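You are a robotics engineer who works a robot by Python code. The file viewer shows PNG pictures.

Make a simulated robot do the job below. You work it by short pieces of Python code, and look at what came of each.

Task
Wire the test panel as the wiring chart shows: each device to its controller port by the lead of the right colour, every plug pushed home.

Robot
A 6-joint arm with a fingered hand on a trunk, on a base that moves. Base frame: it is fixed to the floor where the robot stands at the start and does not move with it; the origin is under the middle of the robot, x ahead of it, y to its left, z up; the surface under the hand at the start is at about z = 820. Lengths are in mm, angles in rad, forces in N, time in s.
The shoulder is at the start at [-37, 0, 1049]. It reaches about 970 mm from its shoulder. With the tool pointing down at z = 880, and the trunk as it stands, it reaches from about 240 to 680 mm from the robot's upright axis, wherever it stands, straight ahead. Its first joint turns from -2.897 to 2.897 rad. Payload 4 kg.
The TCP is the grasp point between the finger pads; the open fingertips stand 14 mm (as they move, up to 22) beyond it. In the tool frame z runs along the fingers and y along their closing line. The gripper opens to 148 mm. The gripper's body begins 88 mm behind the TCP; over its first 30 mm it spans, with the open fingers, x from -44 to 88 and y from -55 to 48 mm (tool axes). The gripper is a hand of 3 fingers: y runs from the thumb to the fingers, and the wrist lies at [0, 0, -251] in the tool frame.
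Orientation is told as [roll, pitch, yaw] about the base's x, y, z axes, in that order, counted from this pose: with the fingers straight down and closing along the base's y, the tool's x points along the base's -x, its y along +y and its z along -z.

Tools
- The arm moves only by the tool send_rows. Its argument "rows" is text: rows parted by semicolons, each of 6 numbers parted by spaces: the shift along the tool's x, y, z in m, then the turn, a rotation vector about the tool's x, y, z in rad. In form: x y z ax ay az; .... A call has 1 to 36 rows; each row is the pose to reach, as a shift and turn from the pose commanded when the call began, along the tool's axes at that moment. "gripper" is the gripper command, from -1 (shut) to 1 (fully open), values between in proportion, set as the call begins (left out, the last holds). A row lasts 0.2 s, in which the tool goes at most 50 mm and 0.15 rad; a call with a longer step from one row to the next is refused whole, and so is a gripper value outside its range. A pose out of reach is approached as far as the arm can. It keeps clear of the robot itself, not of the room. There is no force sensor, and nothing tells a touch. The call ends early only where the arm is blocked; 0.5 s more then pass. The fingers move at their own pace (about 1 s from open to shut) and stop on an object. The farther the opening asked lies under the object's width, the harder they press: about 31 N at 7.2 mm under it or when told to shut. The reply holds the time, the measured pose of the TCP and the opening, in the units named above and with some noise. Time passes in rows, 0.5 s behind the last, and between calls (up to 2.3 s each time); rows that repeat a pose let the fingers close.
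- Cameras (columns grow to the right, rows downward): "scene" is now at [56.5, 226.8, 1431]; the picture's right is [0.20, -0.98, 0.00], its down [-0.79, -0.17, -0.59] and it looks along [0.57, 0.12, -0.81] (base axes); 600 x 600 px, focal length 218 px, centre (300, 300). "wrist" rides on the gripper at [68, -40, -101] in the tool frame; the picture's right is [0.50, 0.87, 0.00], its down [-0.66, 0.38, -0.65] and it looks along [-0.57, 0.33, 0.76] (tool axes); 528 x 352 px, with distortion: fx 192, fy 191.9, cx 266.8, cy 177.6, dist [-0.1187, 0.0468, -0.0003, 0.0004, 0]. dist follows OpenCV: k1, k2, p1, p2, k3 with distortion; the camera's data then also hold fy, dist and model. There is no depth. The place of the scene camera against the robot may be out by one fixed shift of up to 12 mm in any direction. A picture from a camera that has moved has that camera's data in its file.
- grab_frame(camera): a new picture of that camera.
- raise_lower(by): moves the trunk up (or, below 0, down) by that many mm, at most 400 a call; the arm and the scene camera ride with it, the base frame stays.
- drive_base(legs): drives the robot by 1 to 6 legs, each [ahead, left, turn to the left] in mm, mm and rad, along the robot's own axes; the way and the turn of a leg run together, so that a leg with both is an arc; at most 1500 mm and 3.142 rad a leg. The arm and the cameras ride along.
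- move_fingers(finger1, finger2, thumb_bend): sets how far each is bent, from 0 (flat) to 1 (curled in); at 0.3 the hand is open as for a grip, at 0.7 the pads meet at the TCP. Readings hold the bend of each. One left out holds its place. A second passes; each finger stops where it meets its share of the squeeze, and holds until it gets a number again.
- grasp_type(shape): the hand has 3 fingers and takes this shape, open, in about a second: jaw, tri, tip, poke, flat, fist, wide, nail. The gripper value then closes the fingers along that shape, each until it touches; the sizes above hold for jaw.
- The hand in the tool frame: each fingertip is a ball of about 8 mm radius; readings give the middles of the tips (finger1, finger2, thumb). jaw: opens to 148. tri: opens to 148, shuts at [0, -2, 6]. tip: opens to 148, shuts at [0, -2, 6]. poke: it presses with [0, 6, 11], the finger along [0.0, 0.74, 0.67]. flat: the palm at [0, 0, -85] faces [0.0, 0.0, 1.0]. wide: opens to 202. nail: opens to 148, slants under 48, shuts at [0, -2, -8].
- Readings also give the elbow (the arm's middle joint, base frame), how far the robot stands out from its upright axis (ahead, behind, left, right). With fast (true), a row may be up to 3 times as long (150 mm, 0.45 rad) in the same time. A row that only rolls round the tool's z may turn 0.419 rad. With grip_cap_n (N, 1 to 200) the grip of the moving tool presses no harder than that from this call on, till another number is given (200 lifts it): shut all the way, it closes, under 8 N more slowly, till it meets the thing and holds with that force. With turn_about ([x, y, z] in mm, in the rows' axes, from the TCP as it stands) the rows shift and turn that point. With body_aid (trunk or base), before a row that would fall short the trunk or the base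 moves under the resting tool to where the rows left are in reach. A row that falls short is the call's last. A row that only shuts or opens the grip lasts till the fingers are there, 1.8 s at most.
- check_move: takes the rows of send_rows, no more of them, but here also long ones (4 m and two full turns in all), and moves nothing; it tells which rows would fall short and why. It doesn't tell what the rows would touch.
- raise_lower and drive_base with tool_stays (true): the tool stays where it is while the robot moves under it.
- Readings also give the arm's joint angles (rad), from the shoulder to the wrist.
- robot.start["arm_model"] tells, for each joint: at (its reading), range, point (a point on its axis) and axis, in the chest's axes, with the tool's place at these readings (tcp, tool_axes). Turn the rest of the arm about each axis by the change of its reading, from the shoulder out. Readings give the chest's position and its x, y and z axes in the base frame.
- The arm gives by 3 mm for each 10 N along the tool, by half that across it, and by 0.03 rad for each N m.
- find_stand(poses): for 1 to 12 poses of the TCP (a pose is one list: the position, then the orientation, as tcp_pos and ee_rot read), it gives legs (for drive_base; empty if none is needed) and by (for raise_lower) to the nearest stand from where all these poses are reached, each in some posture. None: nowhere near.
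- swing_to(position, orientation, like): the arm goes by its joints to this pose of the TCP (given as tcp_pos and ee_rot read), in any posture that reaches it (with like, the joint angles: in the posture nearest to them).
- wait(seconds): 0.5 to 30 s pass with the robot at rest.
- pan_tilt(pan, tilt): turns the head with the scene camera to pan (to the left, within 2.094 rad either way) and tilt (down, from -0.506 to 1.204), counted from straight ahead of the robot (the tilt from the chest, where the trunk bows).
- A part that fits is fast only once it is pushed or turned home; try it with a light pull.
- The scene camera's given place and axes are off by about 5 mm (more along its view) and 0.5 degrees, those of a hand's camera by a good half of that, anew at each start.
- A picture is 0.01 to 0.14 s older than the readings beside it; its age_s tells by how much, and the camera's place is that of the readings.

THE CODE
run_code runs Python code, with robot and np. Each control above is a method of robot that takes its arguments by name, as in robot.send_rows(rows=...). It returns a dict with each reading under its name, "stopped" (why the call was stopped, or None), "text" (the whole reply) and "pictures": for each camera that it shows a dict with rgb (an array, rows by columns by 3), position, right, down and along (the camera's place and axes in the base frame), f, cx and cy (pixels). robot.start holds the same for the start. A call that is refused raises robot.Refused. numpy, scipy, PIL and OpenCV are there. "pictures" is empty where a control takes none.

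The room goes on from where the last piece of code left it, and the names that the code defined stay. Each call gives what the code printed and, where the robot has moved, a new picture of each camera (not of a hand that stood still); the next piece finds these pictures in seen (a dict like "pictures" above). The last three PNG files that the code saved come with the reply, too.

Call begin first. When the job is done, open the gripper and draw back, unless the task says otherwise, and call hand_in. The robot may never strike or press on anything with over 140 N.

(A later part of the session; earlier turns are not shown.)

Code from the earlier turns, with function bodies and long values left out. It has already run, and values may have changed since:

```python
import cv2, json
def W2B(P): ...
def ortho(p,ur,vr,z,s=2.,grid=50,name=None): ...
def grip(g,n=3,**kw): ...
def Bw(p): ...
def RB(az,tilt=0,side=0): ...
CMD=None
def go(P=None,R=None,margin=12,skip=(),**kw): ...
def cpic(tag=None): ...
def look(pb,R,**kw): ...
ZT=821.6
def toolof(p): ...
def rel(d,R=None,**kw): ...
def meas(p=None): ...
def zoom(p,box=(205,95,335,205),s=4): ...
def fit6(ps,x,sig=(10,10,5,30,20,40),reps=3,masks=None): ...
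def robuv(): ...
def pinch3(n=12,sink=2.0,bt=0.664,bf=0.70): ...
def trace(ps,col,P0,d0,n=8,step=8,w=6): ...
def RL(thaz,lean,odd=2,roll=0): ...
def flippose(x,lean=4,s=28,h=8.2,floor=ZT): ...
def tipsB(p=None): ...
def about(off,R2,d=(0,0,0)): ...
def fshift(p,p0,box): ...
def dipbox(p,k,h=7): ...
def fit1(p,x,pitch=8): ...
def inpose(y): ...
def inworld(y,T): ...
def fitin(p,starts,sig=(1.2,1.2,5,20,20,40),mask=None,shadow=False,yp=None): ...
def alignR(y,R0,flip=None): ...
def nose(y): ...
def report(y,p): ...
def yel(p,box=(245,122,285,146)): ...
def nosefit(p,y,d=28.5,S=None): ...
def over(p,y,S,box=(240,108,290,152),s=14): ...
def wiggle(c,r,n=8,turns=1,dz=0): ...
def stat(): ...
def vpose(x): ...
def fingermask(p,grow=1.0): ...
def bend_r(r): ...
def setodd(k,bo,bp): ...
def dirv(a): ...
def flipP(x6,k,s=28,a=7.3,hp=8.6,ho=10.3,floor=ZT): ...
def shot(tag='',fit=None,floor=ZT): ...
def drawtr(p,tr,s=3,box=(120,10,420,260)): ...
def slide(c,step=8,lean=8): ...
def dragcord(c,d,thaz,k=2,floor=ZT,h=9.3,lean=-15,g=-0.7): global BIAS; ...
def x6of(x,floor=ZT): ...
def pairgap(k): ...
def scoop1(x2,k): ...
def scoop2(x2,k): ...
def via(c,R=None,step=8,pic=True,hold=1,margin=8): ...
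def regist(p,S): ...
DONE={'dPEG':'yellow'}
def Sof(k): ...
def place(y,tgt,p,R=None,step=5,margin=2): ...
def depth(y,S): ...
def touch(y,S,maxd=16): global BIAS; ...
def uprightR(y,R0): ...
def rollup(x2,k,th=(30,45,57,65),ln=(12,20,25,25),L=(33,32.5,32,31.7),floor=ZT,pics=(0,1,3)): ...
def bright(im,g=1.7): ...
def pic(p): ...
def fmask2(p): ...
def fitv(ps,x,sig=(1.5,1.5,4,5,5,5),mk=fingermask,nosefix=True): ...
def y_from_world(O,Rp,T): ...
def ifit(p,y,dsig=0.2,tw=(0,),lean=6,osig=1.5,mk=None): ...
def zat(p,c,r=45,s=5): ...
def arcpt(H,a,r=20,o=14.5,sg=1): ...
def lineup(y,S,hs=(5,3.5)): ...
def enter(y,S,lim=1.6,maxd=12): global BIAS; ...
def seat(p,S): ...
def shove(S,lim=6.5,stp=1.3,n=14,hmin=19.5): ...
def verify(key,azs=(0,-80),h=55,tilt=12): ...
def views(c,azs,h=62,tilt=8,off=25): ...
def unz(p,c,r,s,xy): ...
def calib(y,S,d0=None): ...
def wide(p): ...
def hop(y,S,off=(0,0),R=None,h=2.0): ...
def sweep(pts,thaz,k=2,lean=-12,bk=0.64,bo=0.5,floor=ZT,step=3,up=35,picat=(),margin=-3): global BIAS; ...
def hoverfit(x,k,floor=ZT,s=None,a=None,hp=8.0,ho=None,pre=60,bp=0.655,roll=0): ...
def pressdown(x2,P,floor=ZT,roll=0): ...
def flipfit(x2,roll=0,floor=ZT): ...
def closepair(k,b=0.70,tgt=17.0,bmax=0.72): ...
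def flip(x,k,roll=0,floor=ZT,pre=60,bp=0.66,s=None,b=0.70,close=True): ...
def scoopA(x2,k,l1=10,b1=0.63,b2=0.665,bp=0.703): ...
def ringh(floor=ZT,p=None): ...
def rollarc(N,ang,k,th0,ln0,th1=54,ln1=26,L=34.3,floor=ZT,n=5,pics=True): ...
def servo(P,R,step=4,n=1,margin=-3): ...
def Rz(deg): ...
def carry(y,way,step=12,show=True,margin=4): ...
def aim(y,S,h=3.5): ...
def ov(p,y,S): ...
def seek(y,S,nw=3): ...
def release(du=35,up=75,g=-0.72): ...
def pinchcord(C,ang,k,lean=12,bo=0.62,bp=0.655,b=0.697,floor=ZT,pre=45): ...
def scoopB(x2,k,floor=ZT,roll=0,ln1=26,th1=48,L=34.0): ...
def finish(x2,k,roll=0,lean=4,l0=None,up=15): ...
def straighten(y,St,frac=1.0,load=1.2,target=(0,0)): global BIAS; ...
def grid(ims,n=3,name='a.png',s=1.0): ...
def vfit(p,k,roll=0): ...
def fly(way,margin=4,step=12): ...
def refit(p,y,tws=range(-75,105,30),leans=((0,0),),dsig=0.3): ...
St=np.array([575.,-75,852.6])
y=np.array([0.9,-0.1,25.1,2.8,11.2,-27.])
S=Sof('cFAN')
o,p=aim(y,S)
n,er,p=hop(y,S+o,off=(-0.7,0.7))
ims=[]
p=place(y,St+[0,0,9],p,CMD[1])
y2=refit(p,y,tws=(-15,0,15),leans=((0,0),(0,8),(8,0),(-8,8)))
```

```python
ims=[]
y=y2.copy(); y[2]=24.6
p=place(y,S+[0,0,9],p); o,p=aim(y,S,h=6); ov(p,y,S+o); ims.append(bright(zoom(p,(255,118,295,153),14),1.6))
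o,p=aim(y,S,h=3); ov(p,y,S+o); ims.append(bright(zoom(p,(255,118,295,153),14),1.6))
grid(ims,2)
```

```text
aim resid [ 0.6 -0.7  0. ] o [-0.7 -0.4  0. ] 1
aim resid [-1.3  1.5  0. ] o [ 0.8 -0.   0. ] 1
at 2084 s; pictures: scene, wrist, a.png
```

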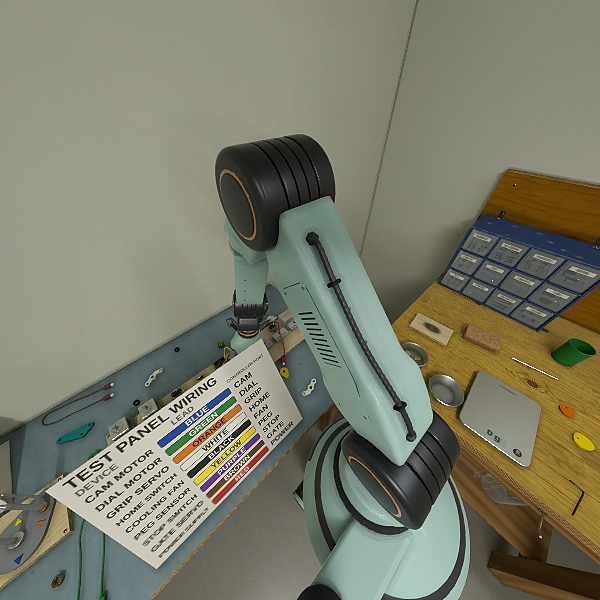

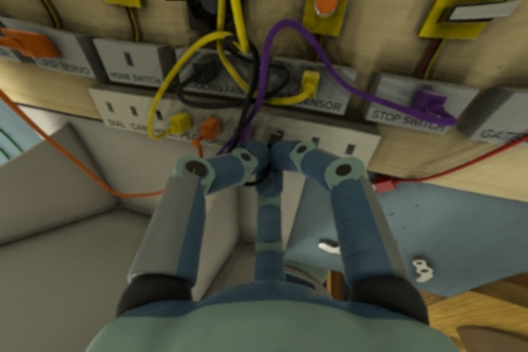

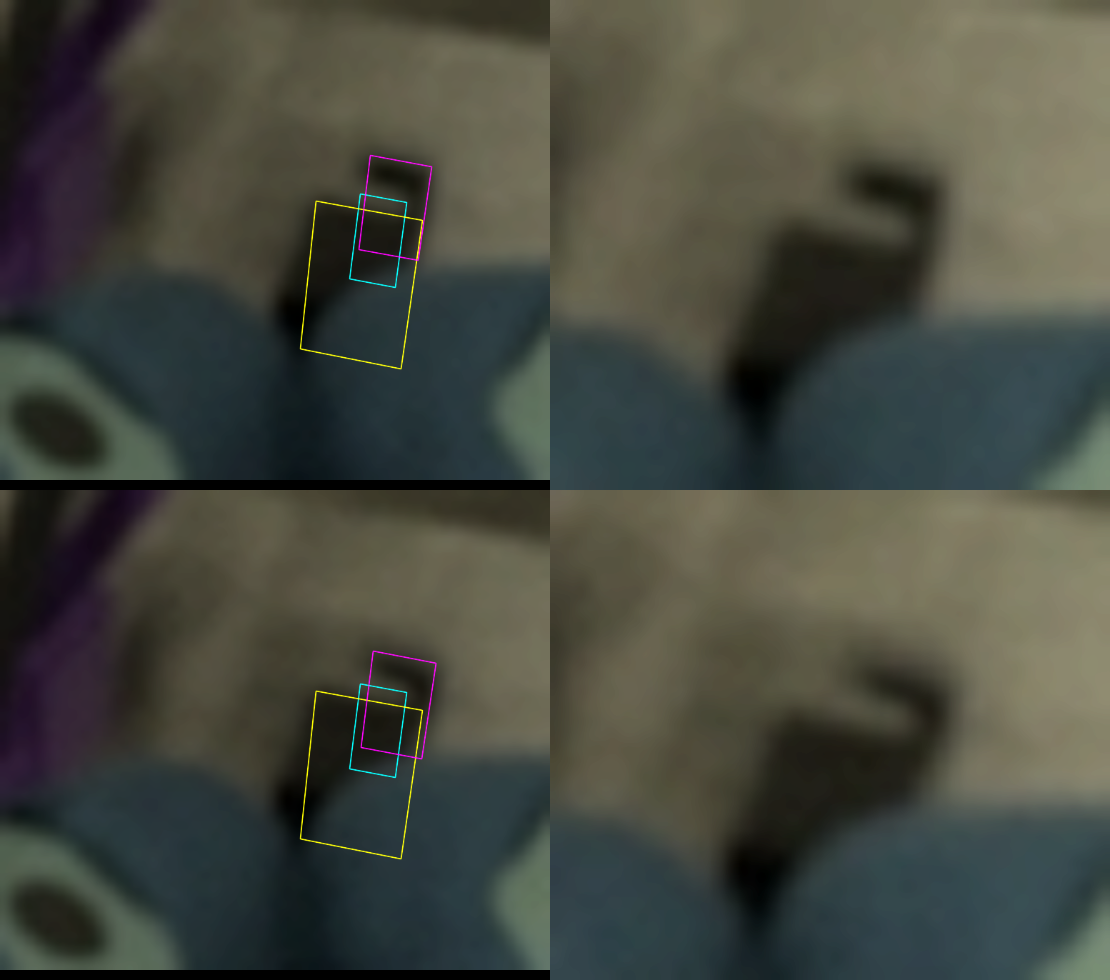

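```python
ims=[]
def centre(y,S,h=2.2,n=5,g=0.55,off=(0,0),tol=0.45):
    for i in range(n):
        p=cpic(); Pt,Rt=toolof(p); nn=W2B(Pt+Rt@nose(y))-S; nn[2]=(W2B(meas(p)[0]+Rt@nose(y))-S)[2]; d=np.array([off[0],off[1],h])-nn
        print('centre',np.round(nn,1),end='; ')
        if np.abs(d[:2]).max()<tol and abs(d[2])<1: break
        rel(Bw(d*g),hold=2,show=False)
    print(); return p
o=np.array([0,-0.2,0])
p=centre(y,S+o,off=(-0.3,0.1)); ov(p,y,S+o)
n,er,p=enter(y,S+o,lim=1.4); ov(p,y,S+o); pic(p); print(np.round(n,1),np.round(er,1))
grid(ims,3)
```

```text
centre [-0.   1.1  3.5]; centre [-0.5  0.7  2.2]; centre [-0.7  0.3  2.9]; 
enter [(1.7, 0.4), (1.0, 1.1), (0.2, 1.8)] xy [-0.   0.7]
[-0.   0.7  0.2] [0.4 0.2 1.8]
at 2087 s; pictures: scene, wrist, a.png
```

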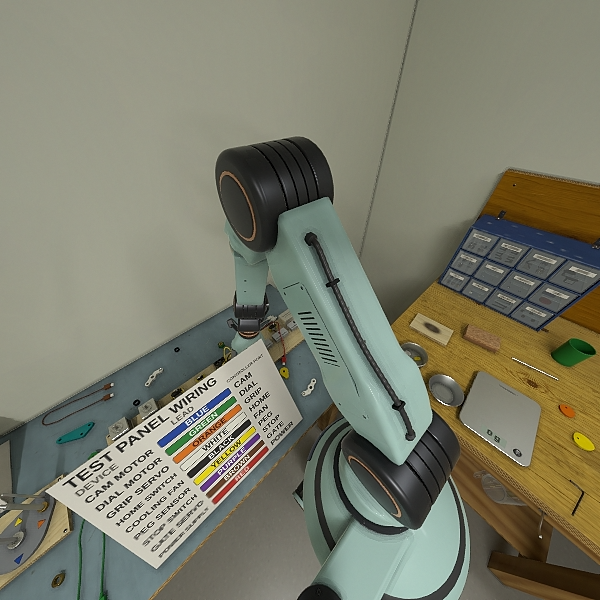

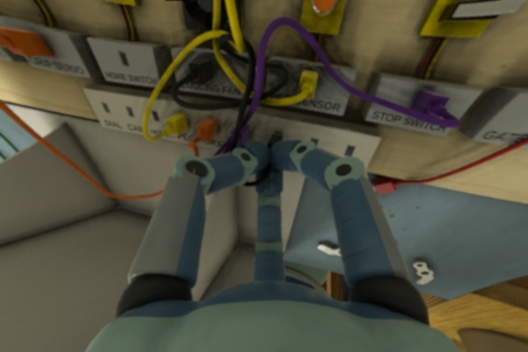

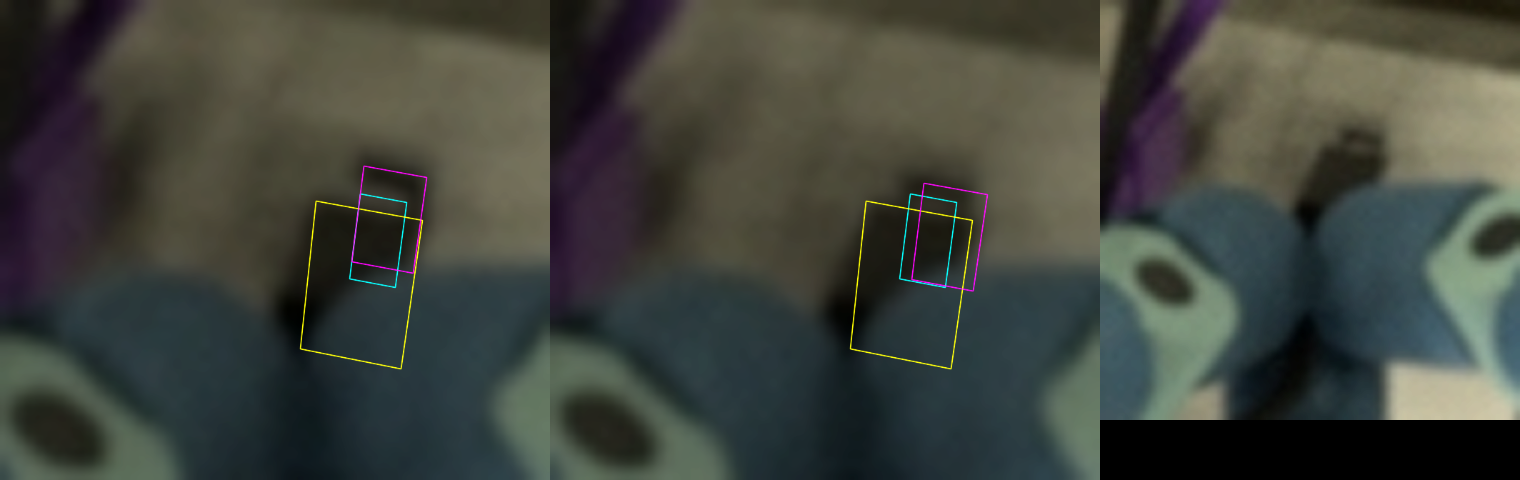

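```python
ims=[]
for d in [(0,-0.8,0.4),(0,-0.7,0),(0.3,-0.5,-0.4)]:
    rel(Bw(np.array(d)),hold=2,show=False); n,er,p=depth(y,S+o); print(np.round(n,1),np.round(er,1)); ov(p,y,S+o)
    if n[2]<-1.5: break
grid(ims,3)
```

```text
[ 0.4 -0.2  0.3] [0.8 0.2 1.5]
[-0.1 -0.4 -0.3] [0.4 0.7 0.9]
[ 0.3 -1.   0.5] [0.4 0.6 2.1]
at 2089 s; pictures: scene, wrist, a.png
```

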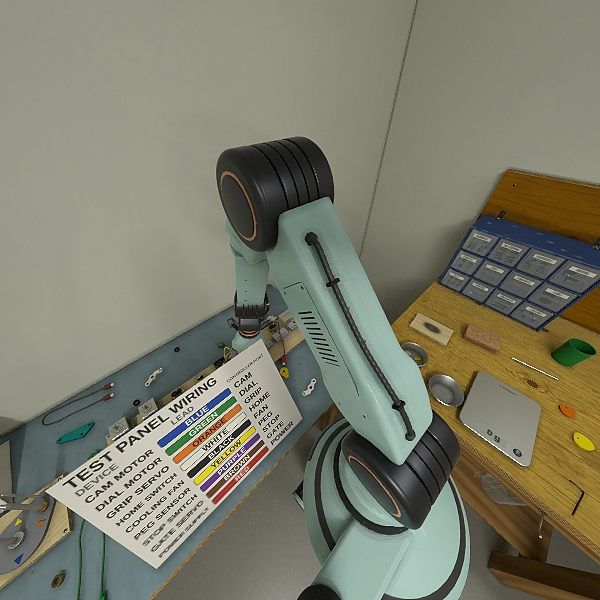

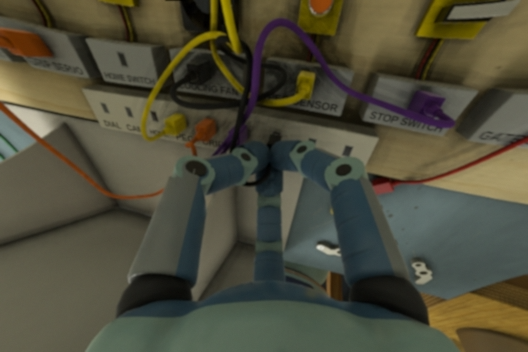

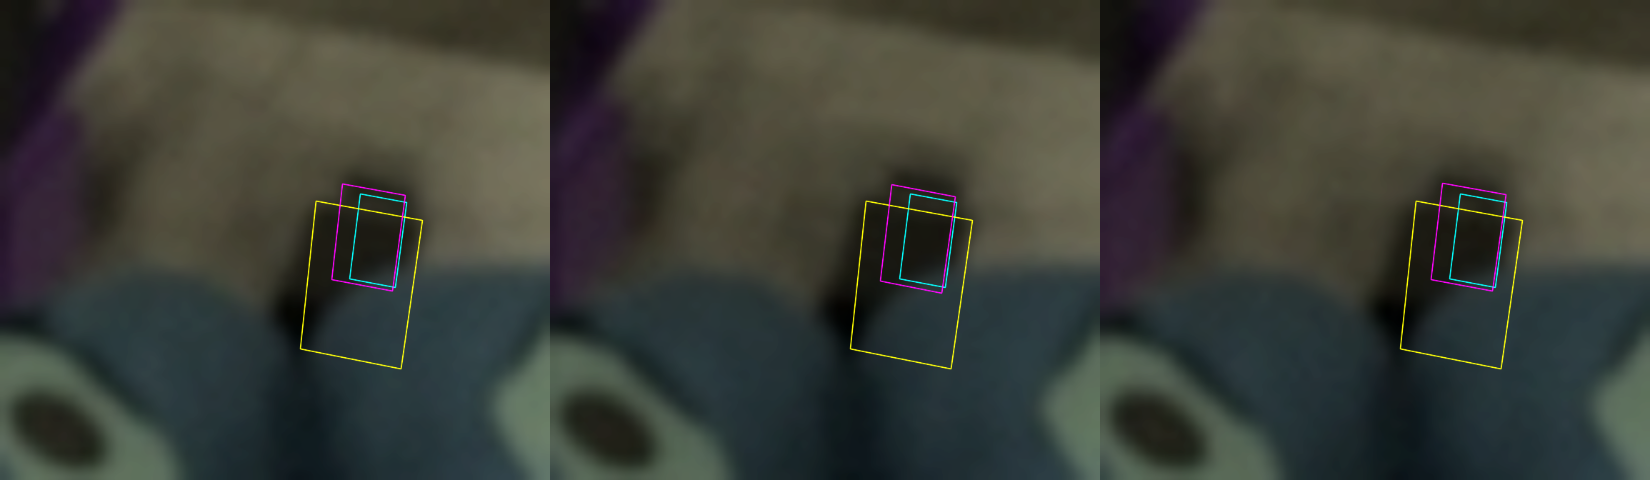

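```python
ims=[]
rel([0,0,4.5],step=2,hold=2,show=False)
p=centre(y,S+o,h=2.0,off=(0.2,-0.55),tol=0.35); ov(p,y,S+o); ims.append(bright(zoom(p,(255,118,295,153),14),1.6))
n,er,p=enter(y,S+o,lim=1.4); ov(p,y,S+o); print(np.round(n,1),np.round(er,1))
grid(ims,3)
```

```text
centre [-0.7 -0.8  3.5]; centre [-0.7 -0.7  2. ]; centre [ 1.7 -0.1  2.3]; centre [ 0.3 -2.2  2.2]; centre [0.7 0.2 2.8]; 
enter [(0.9, 1.4), (0.8, 2.8)] xy [-0.3 -1.5]
[-0.3 -1.5  0.8] [ 0.8 -1.   2.8]
at 2094 s; pictures: scene, wrist, a.png
```

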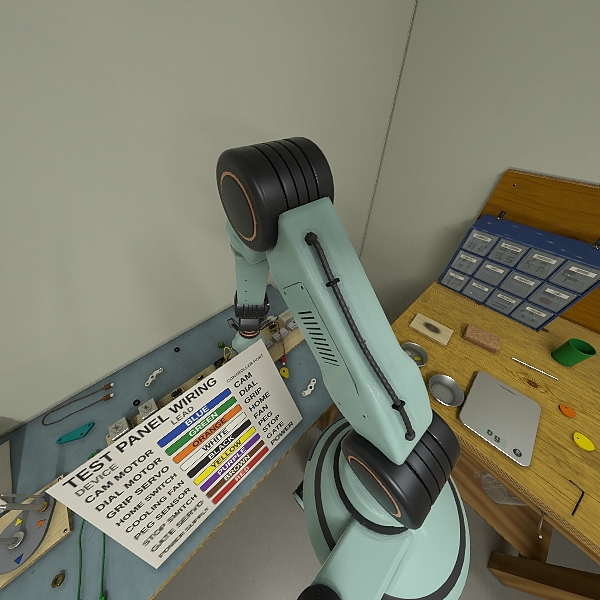

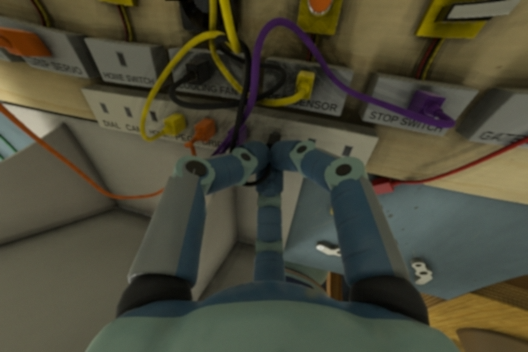

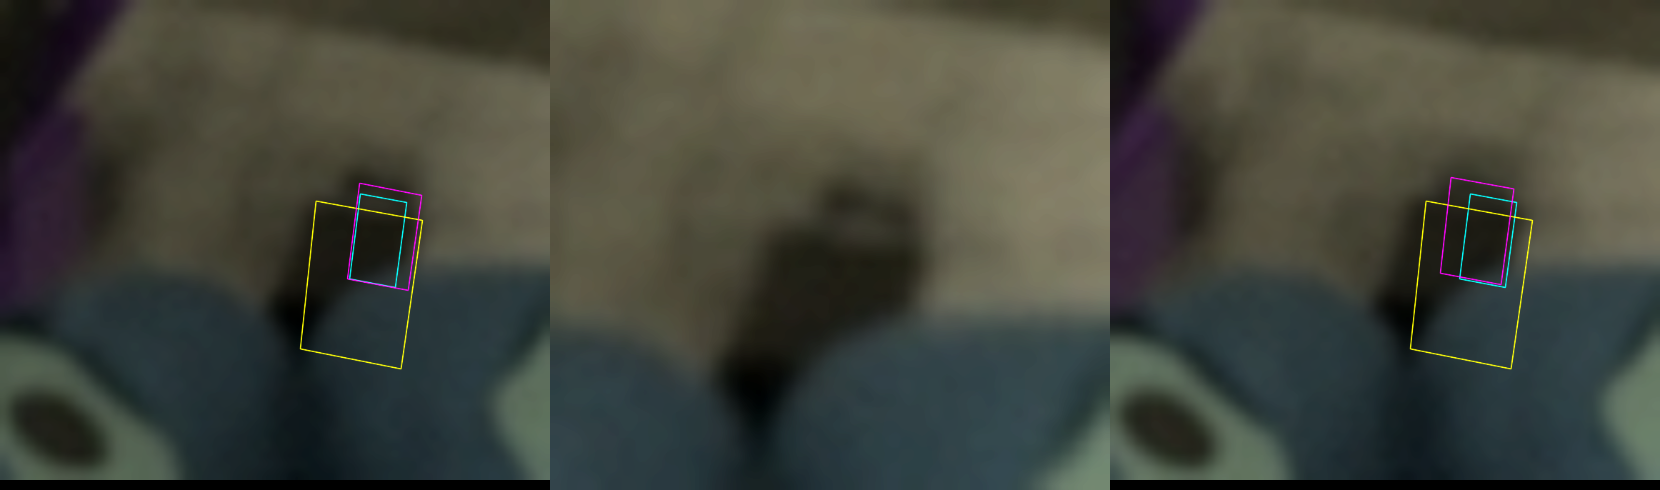

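```python
ims=[]
y[2]=25.3
rel(Bw([0,0.6,0.9]),hold=1,show=False)
for i in range(3):
    n,er,p=depth(y,S+o)
    wiggle((0,0),1.6,n=6,dz=-0.7 if er[2]<2.0 else 0); n,er,p=depth(y,S+o); print('wig',np.round(n,1),np.round(er,1)); ov(p,y,S+o)
    if n[2]<-2.1: break
grid(ims,3)
```

```text
wig [ 0.4  0.4 -0.8] [1.4 0.2 1.6]
wig [ 0.4  0.6 -1. ] [1.4 0.4 2.1]
wig [ 0.5  0.3 -1.3] [1.5 0.1 1.8]
at 2100 s; pictures: scene, wrist, a.png
```

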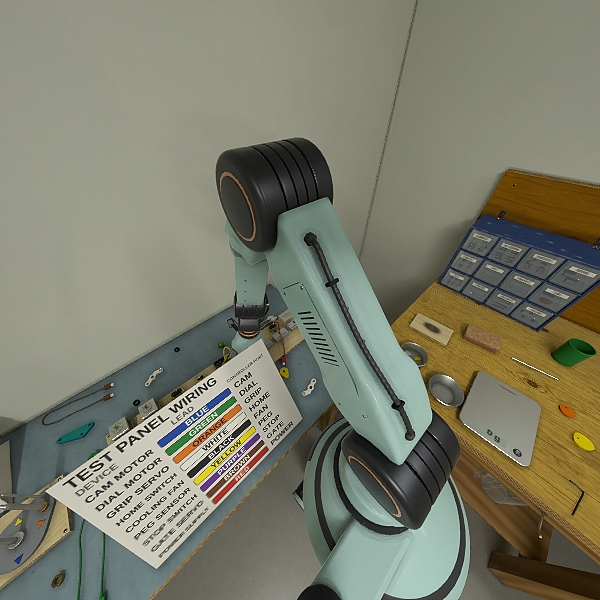

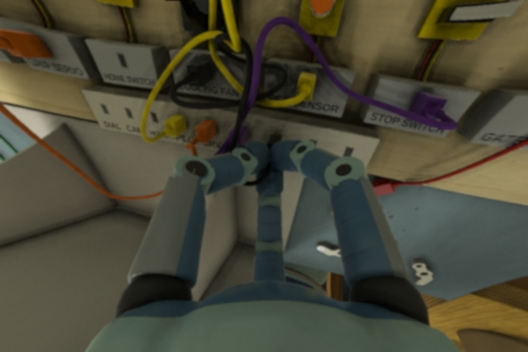

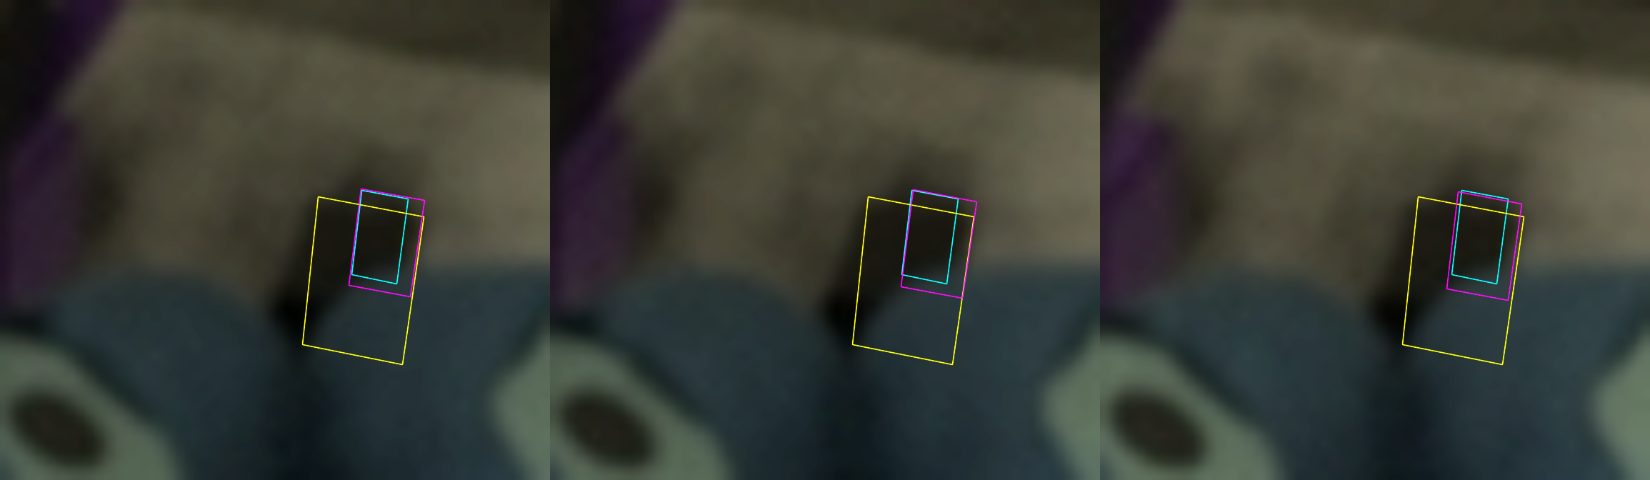

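```python
ims=[]
h,er,p=shove(S,lim=3.6,stp=1.0,n=6); ov(p,y,S+o); n,er,p=depth(y,S+o); print(np.round(n,1),np.round(er,1)); pic(p)
grid(ims,3)
```

```text
shove [(32.0, 2.8), (30.8, 2.5), (30.3, 3.1), (29.7, 3.5), (29.2, 4.0)] er [ 1.7 -0.9  4. ]
[ 0.7 -0.7 -4.2] [ 1.7 -0.9  4. ]
at 2103 s; pictures: scene, wrist, a.png
```

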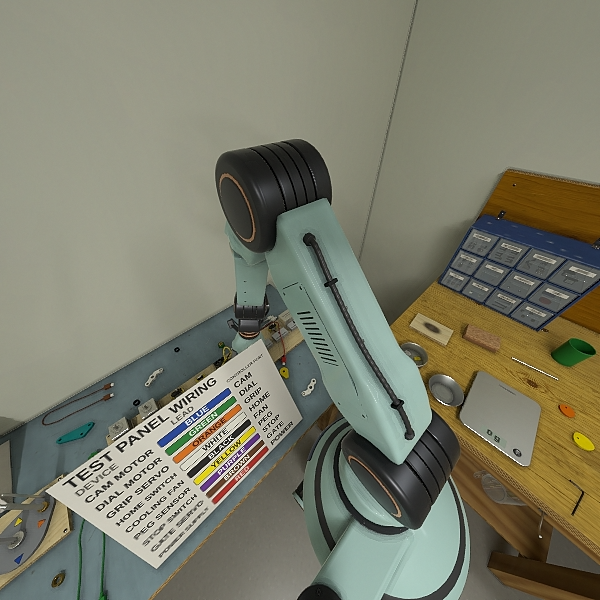

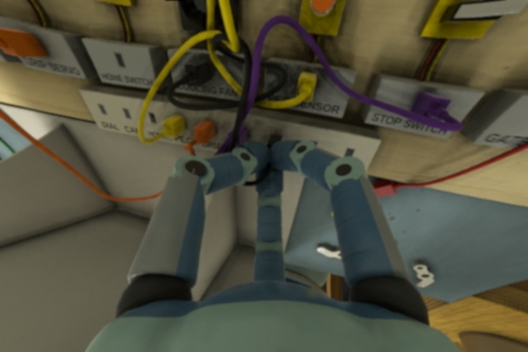

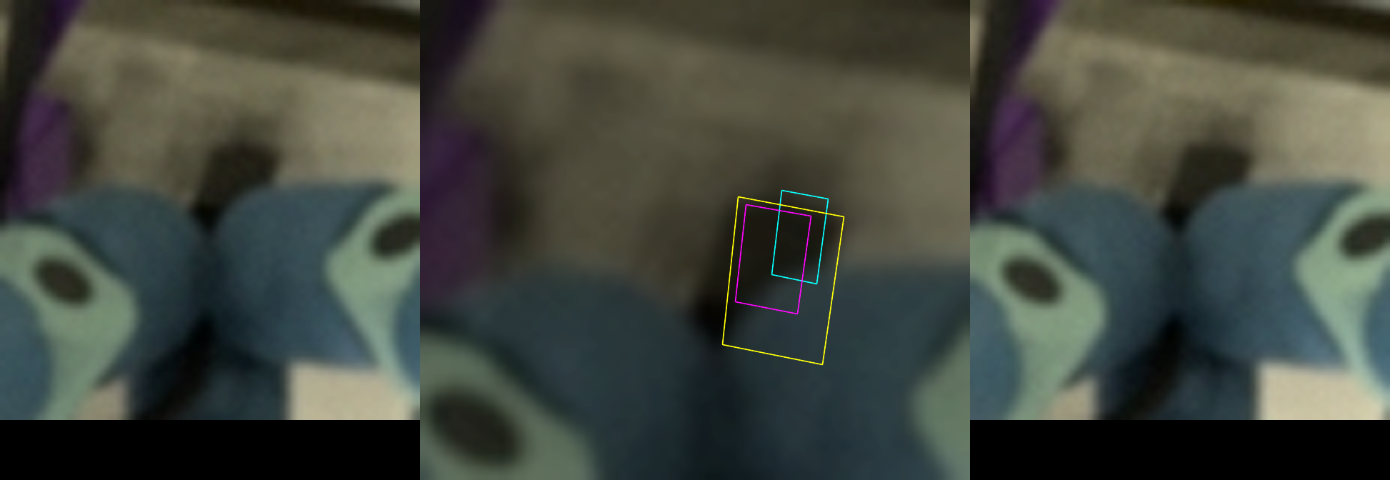

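```python
ims=[]
rel(Bw([-0.4,0.6,0]),hold=1,show=False)
h,er,p=shove(S,n=14); x,im=seat(p,S); pic(p); ims.append(cv2.resize(im[:,:im.shape[1]//2],(420,420)))
grid(ims,4)
```

```text
shove [(26.4, 2.5), (25.7, 3.1), (25.0, 3.7), (24.7, 4.7), (24.6, 5.9), (24.5, 7.1)] er [ 1.4 -0.4  7.1]
shoulder h 0.2 off [ 0. -0.] ang [-0.4 -0.2 -0.1] e 2.4 ring h 26.4
at 2107 s; pictures: scene, wrist, a.png
```

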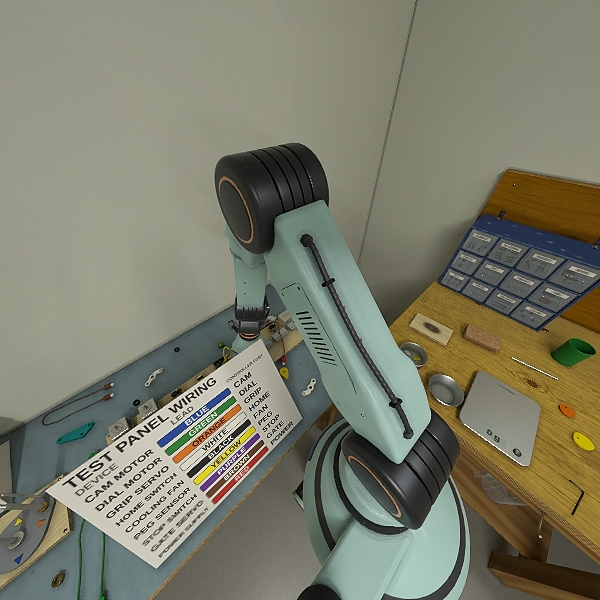

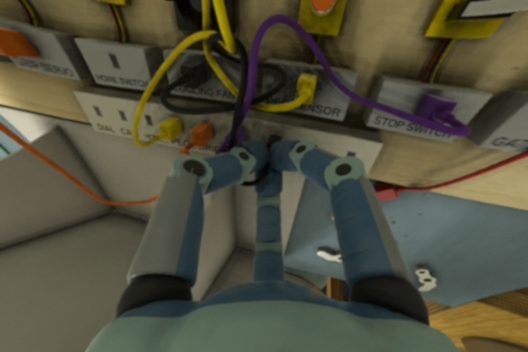

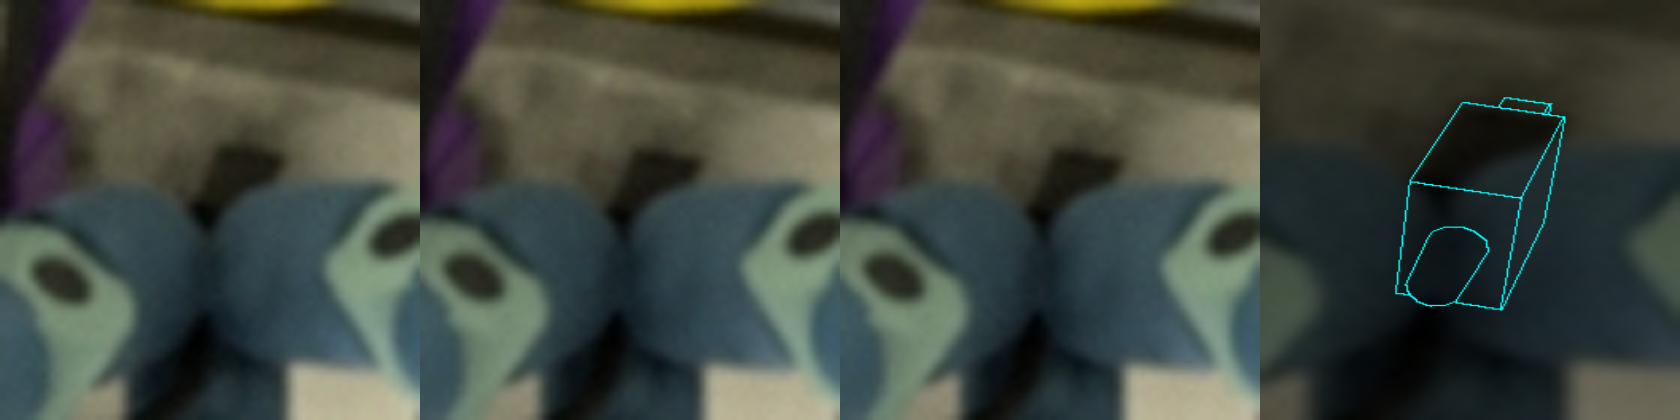

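```python
ims=[]
DONE['cFAN']='black'
rel([0,0,7],step=3,show=False); grip(-0.72,3,grip_cap_n=200); p=cpic(); wide(p)
go(CMD[0]+Bw([0,-2,16]),step=6,show=False,margin=-3); p=cpic(); wide(p)
grid(ims,2)
```

```text
at 2110 s; pictures: scene, wrist, a.png
```

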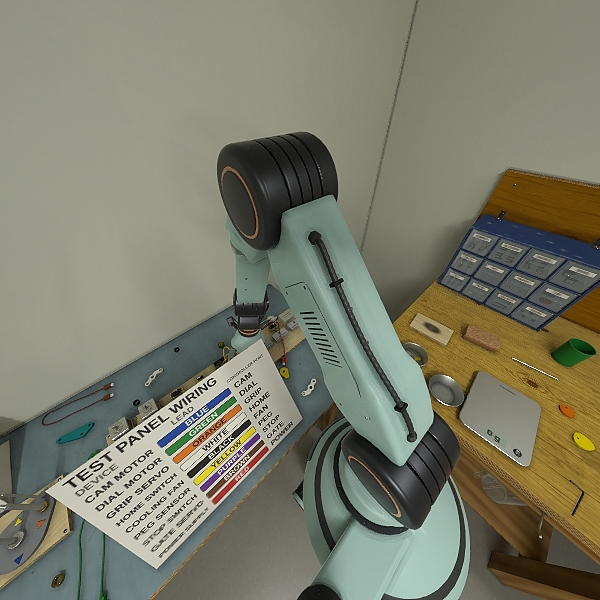

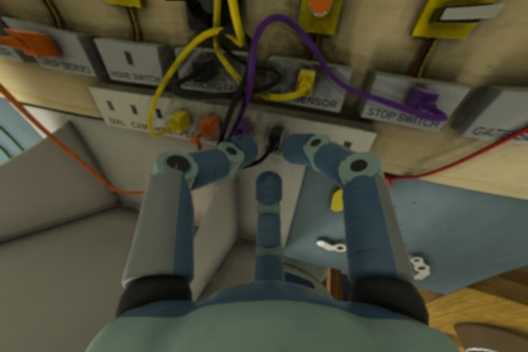

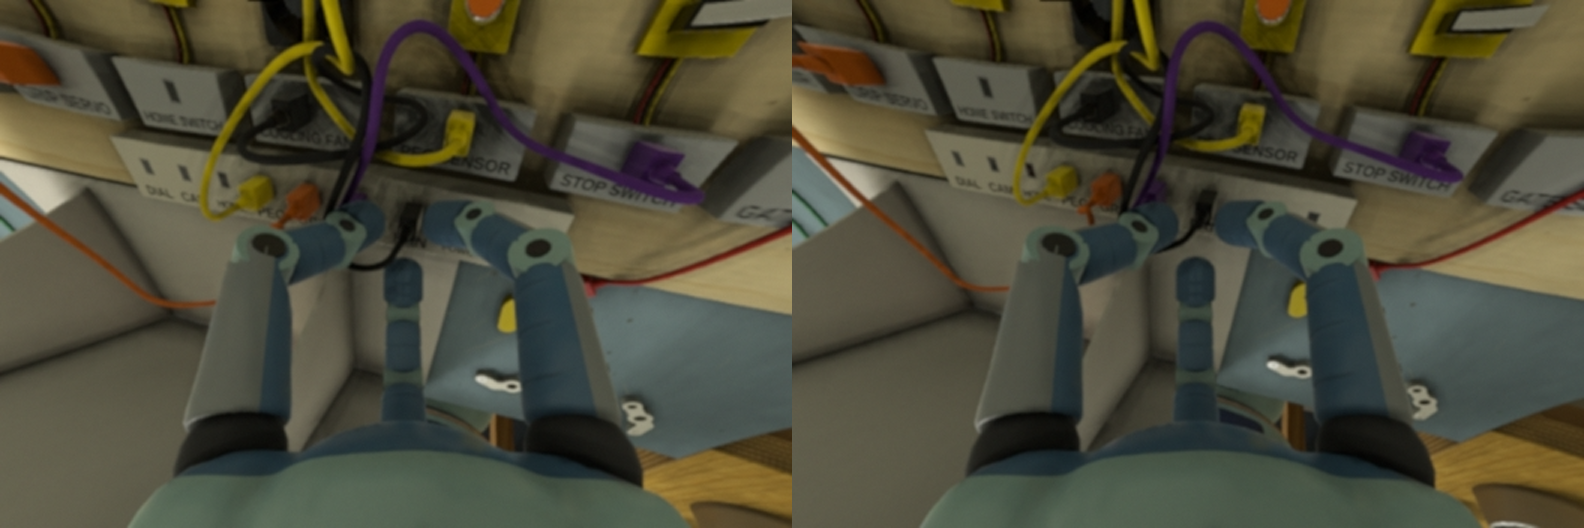

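```python
ims=[]
go(*about([0,0,6],RB(-180,0),Bw([8,-12,25])),step=8,astep=0.08,show=False,margin=0); p=cpic(); wide(p)
go(CMD[0]+Bw([22,-25,25]),step=10,hold=1,show=False,margin=0); p=cpic(); wide(p)
ps=[look(np.array([600,-110,925.]),RB(-120,12),margin=5)]
wide(ps[0]); ims.append(bright(zat(ps[0],S+[0,0,8],40,8),1.4))
grid(ims,2)
```

```text
at 2115 s; pictures: scene, wrist, a.png
```

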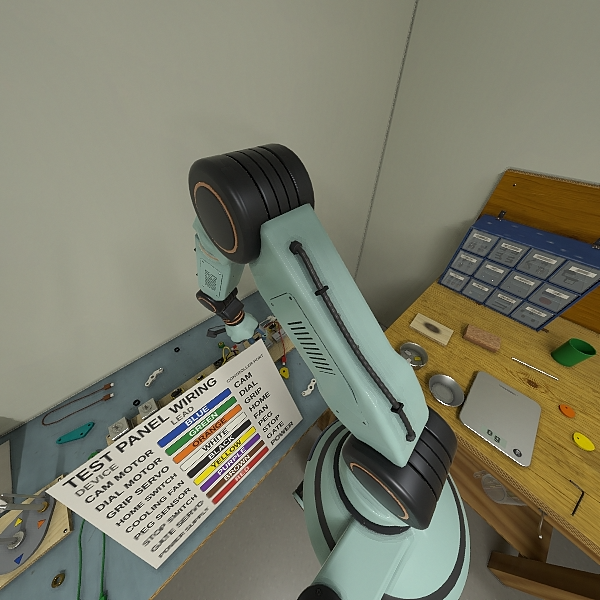

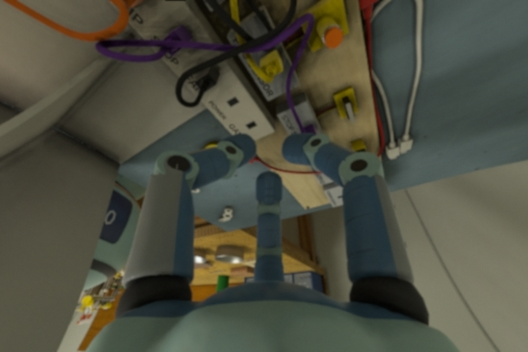

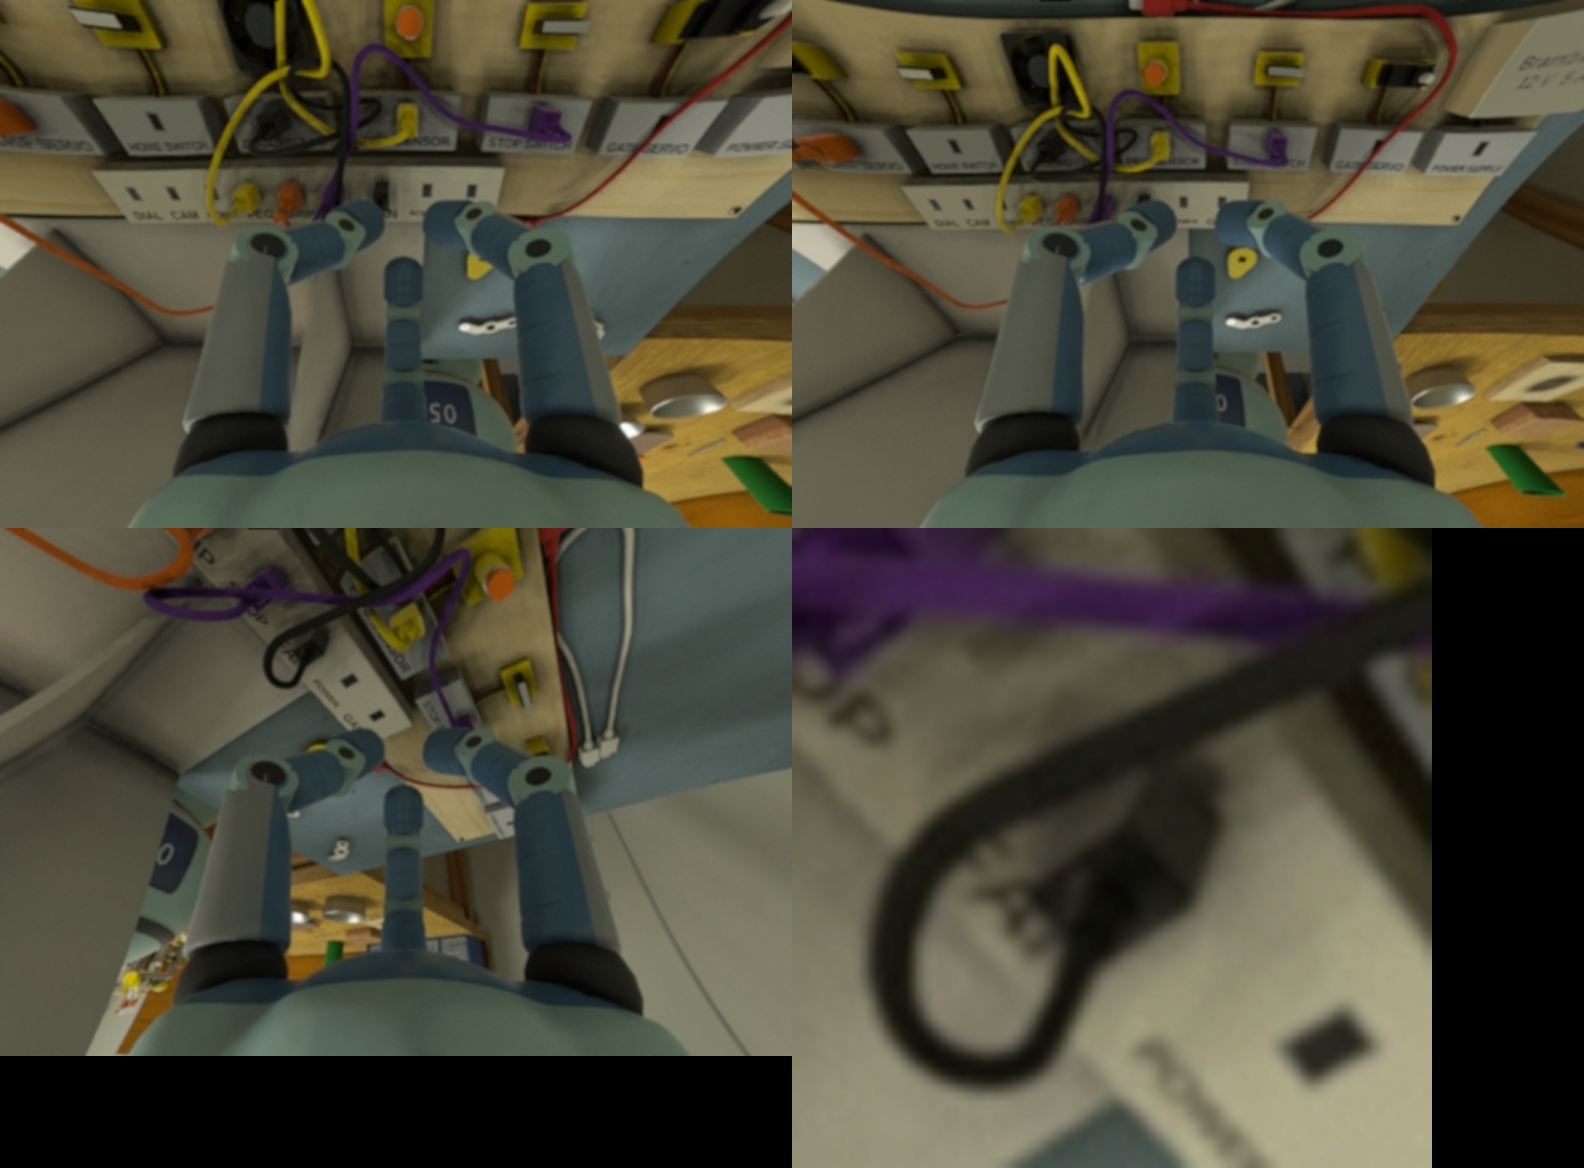

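```python
ims=[]
pa=look(np.array([640,-170,985.]),RB(-120,5),margin=5)
pb=look(np.array([680,-170,985.]),RB(-20,5),margin=5)
for p in (pa,pb): ims.append(bright(ortho(p,(460,880),(-380,40),826,s=2.2),1.3))
grid(ims,2)
```

```text
at 2120 s; pictures: scene, wrist, a.png
```

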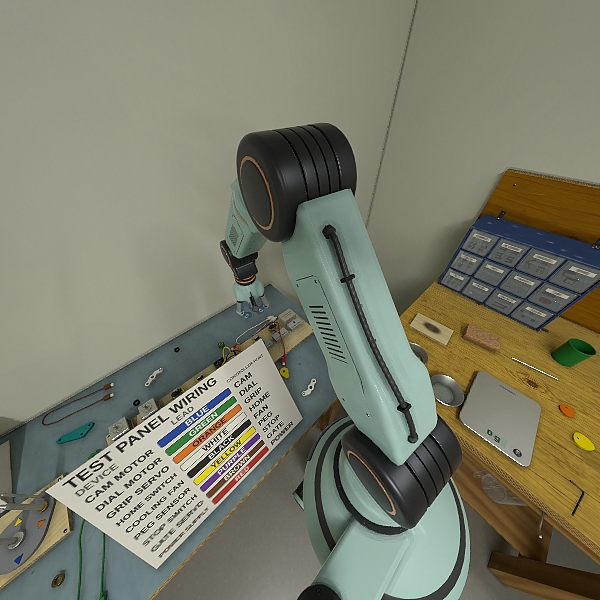

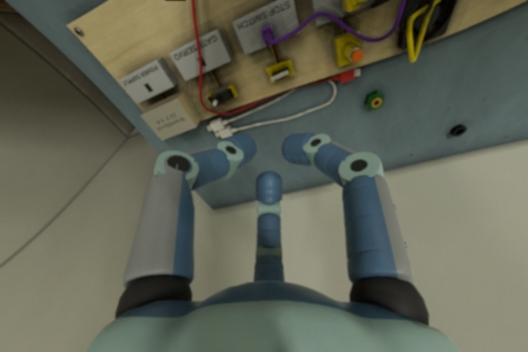

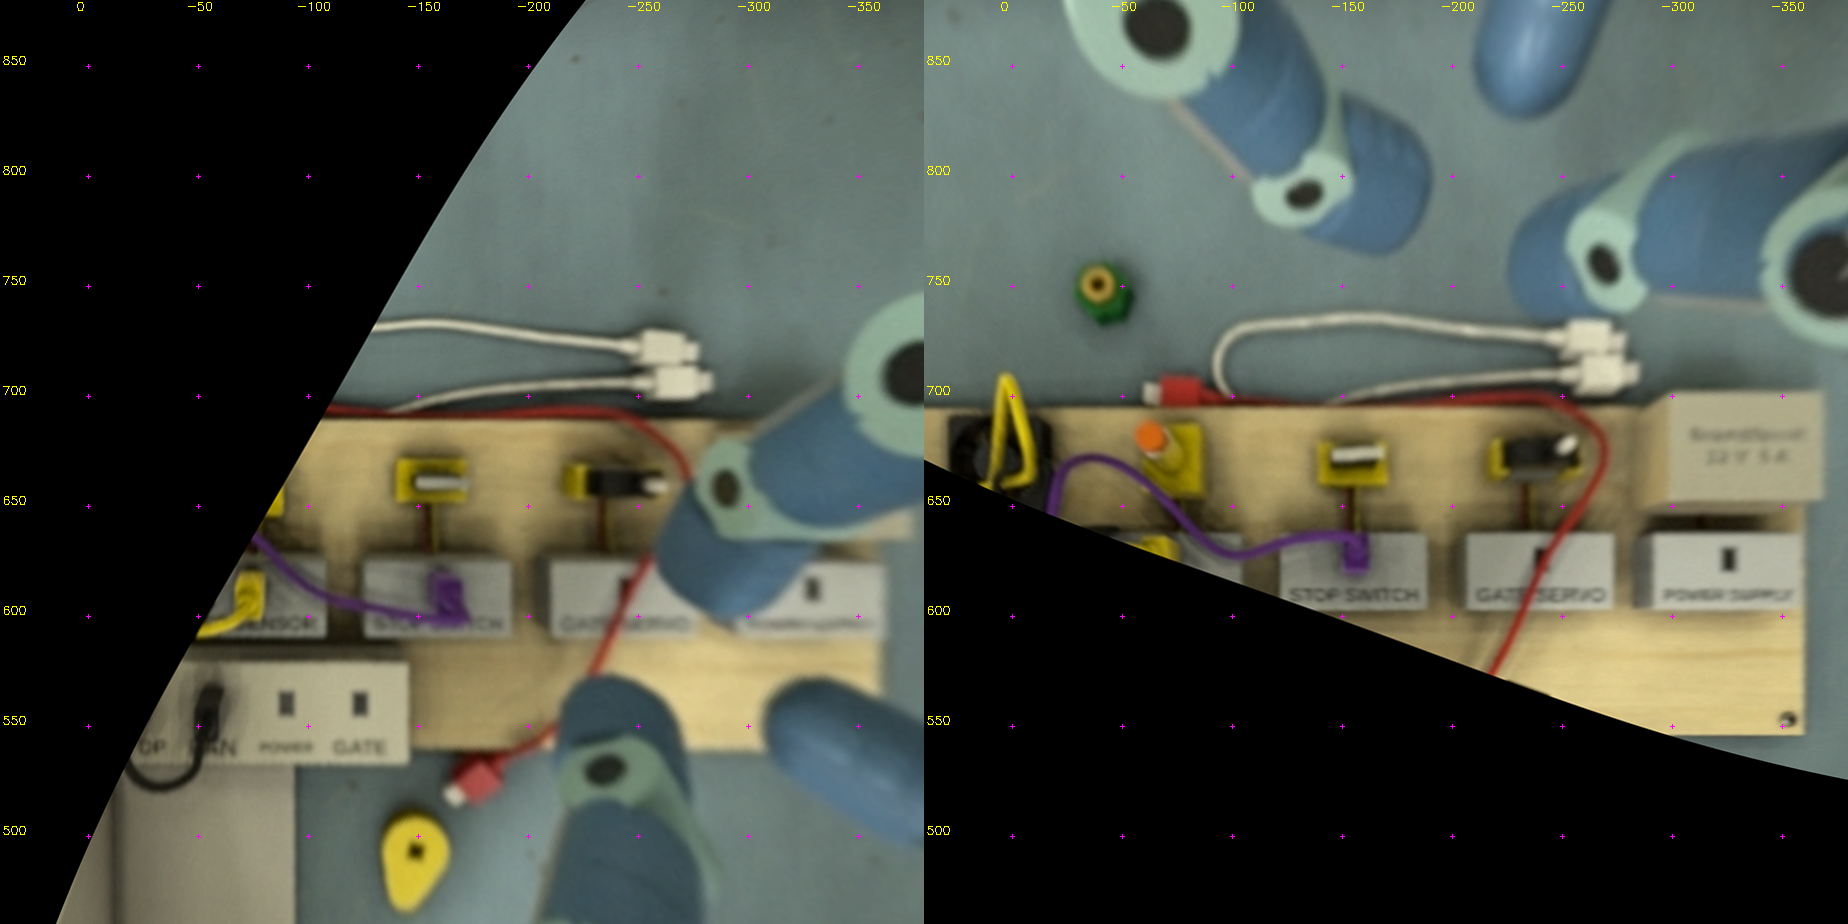

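```python
ims=[]
c=np.array([545,-190,835.])
ps=views(c,(-60,-130),h=72,tilt=8,off=25)
for p in ps: ims.append(bright(zat(p,c,70,5),1.3))
x6,e,im=fit6(ps,[524.6,-168.6,ZT+5,137,20,0],sig=(5,5,2,15,15,20)); print(np.round(x6,1),e)
grid(ims,2)
```

```text
[ 524.4 -169.1  826.   136.3   12.3   -6.7] 6.521038668874092
at 2124 s; pictures: scene, wrist, a.png
```

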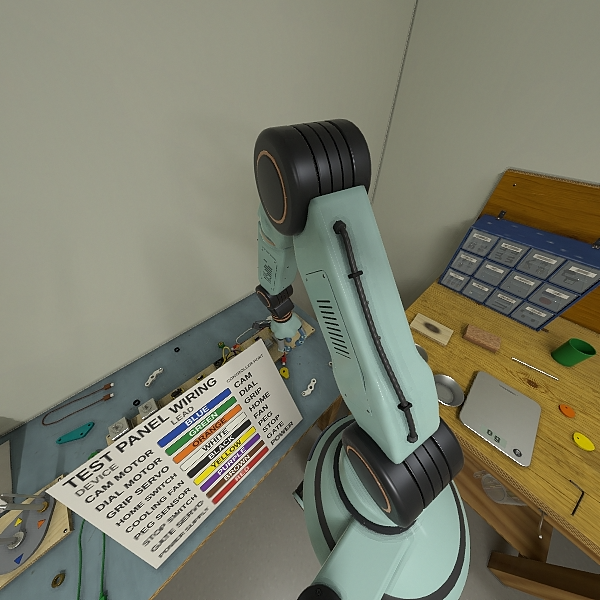

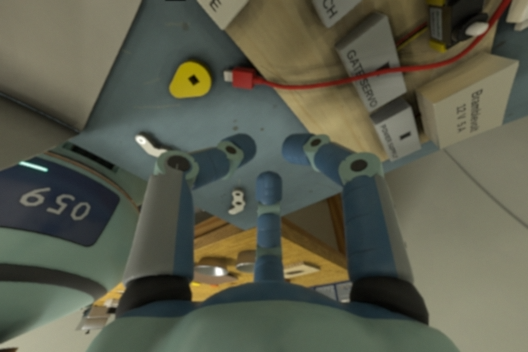

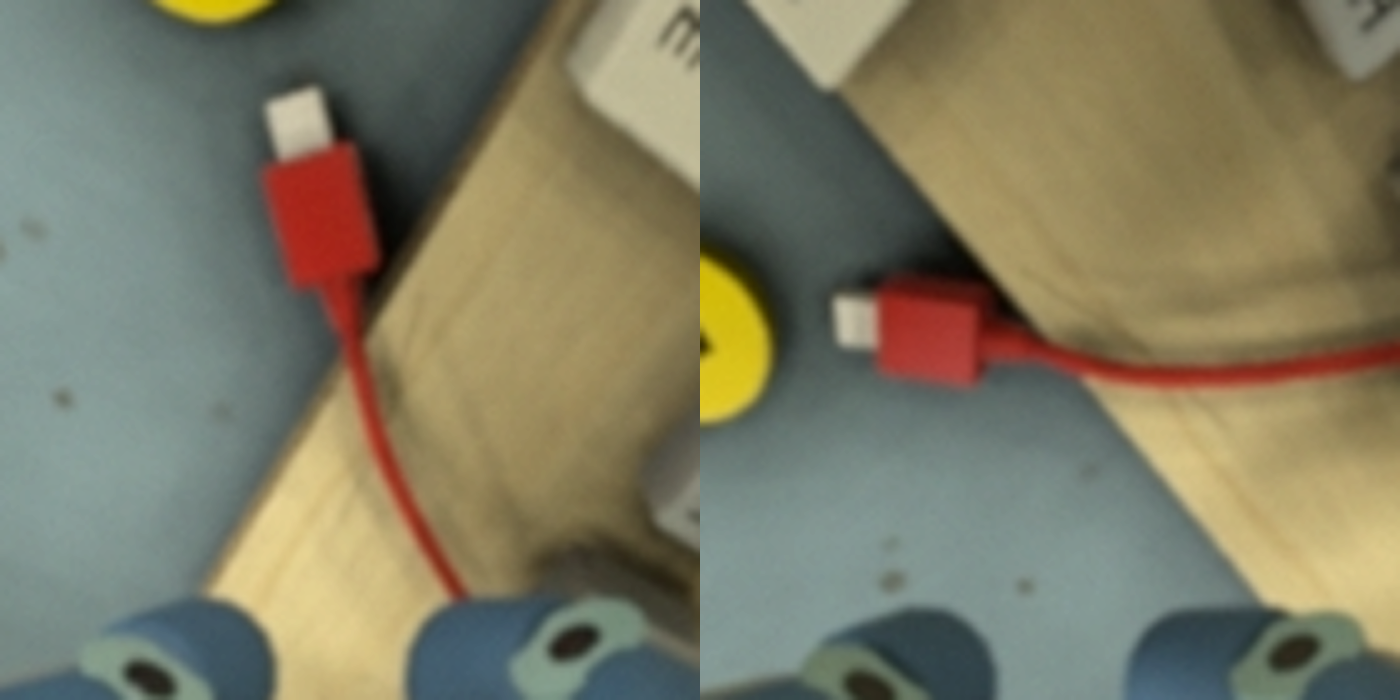

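```python
tr=trace(ps,'red',[543,-186.5,833],[0.68,-0.66,0.3],n=10,step=8,w=5); print(np.round(tr,1))
```

```text
[[ 542.7 -186.6  833.4    2.     1. ]
 [ 547.7 -191.6  837.5    2.     0.8]
 [ 553.  -196.3  841.4    2.     0.7]
 [ 559.1 -200.6  844.6    2.     0.7]
 [ 565.7 -204.4  847.3    2.     0.6]
 [ 572.7 -208.3  849.     2.     0.6]
 [ 580.  -212.6  848.7    2.     0.5]
 [ 587.1 -216.3  849.5    1.     0.9]
 [ 594.3 -219.6  850.     1.     1. ]
 [ 601.7 -222.8  850.4    1.     0.9]]
at 2124 s; pictures: none, as the robot has not moved
```

```python
ims=[]
ZB=834.6
k=2
pinchcord([563,-202.9,8.6],148,k,lean=12,bo=0.58,bp=0.655,b=0.70,floor=ZB)
p=cpic(); wide(p); print(np.round(tipsB(p),1))
grid(ims,3)
```

```text
down [ 6.4  7.7 15.7] [0.65, 0.65, 0.58] 
gap 18.9 [ 8.4  7.7 15.7] [0.69, 0.69, 0.58] 
[[ 567.2 -193.   843. ]
 [ 556.8 -208.8  842.3]
 [ 531.8 -182.5  850.3]]
at 2131 s; pictures: scene, wrist, a.png
```

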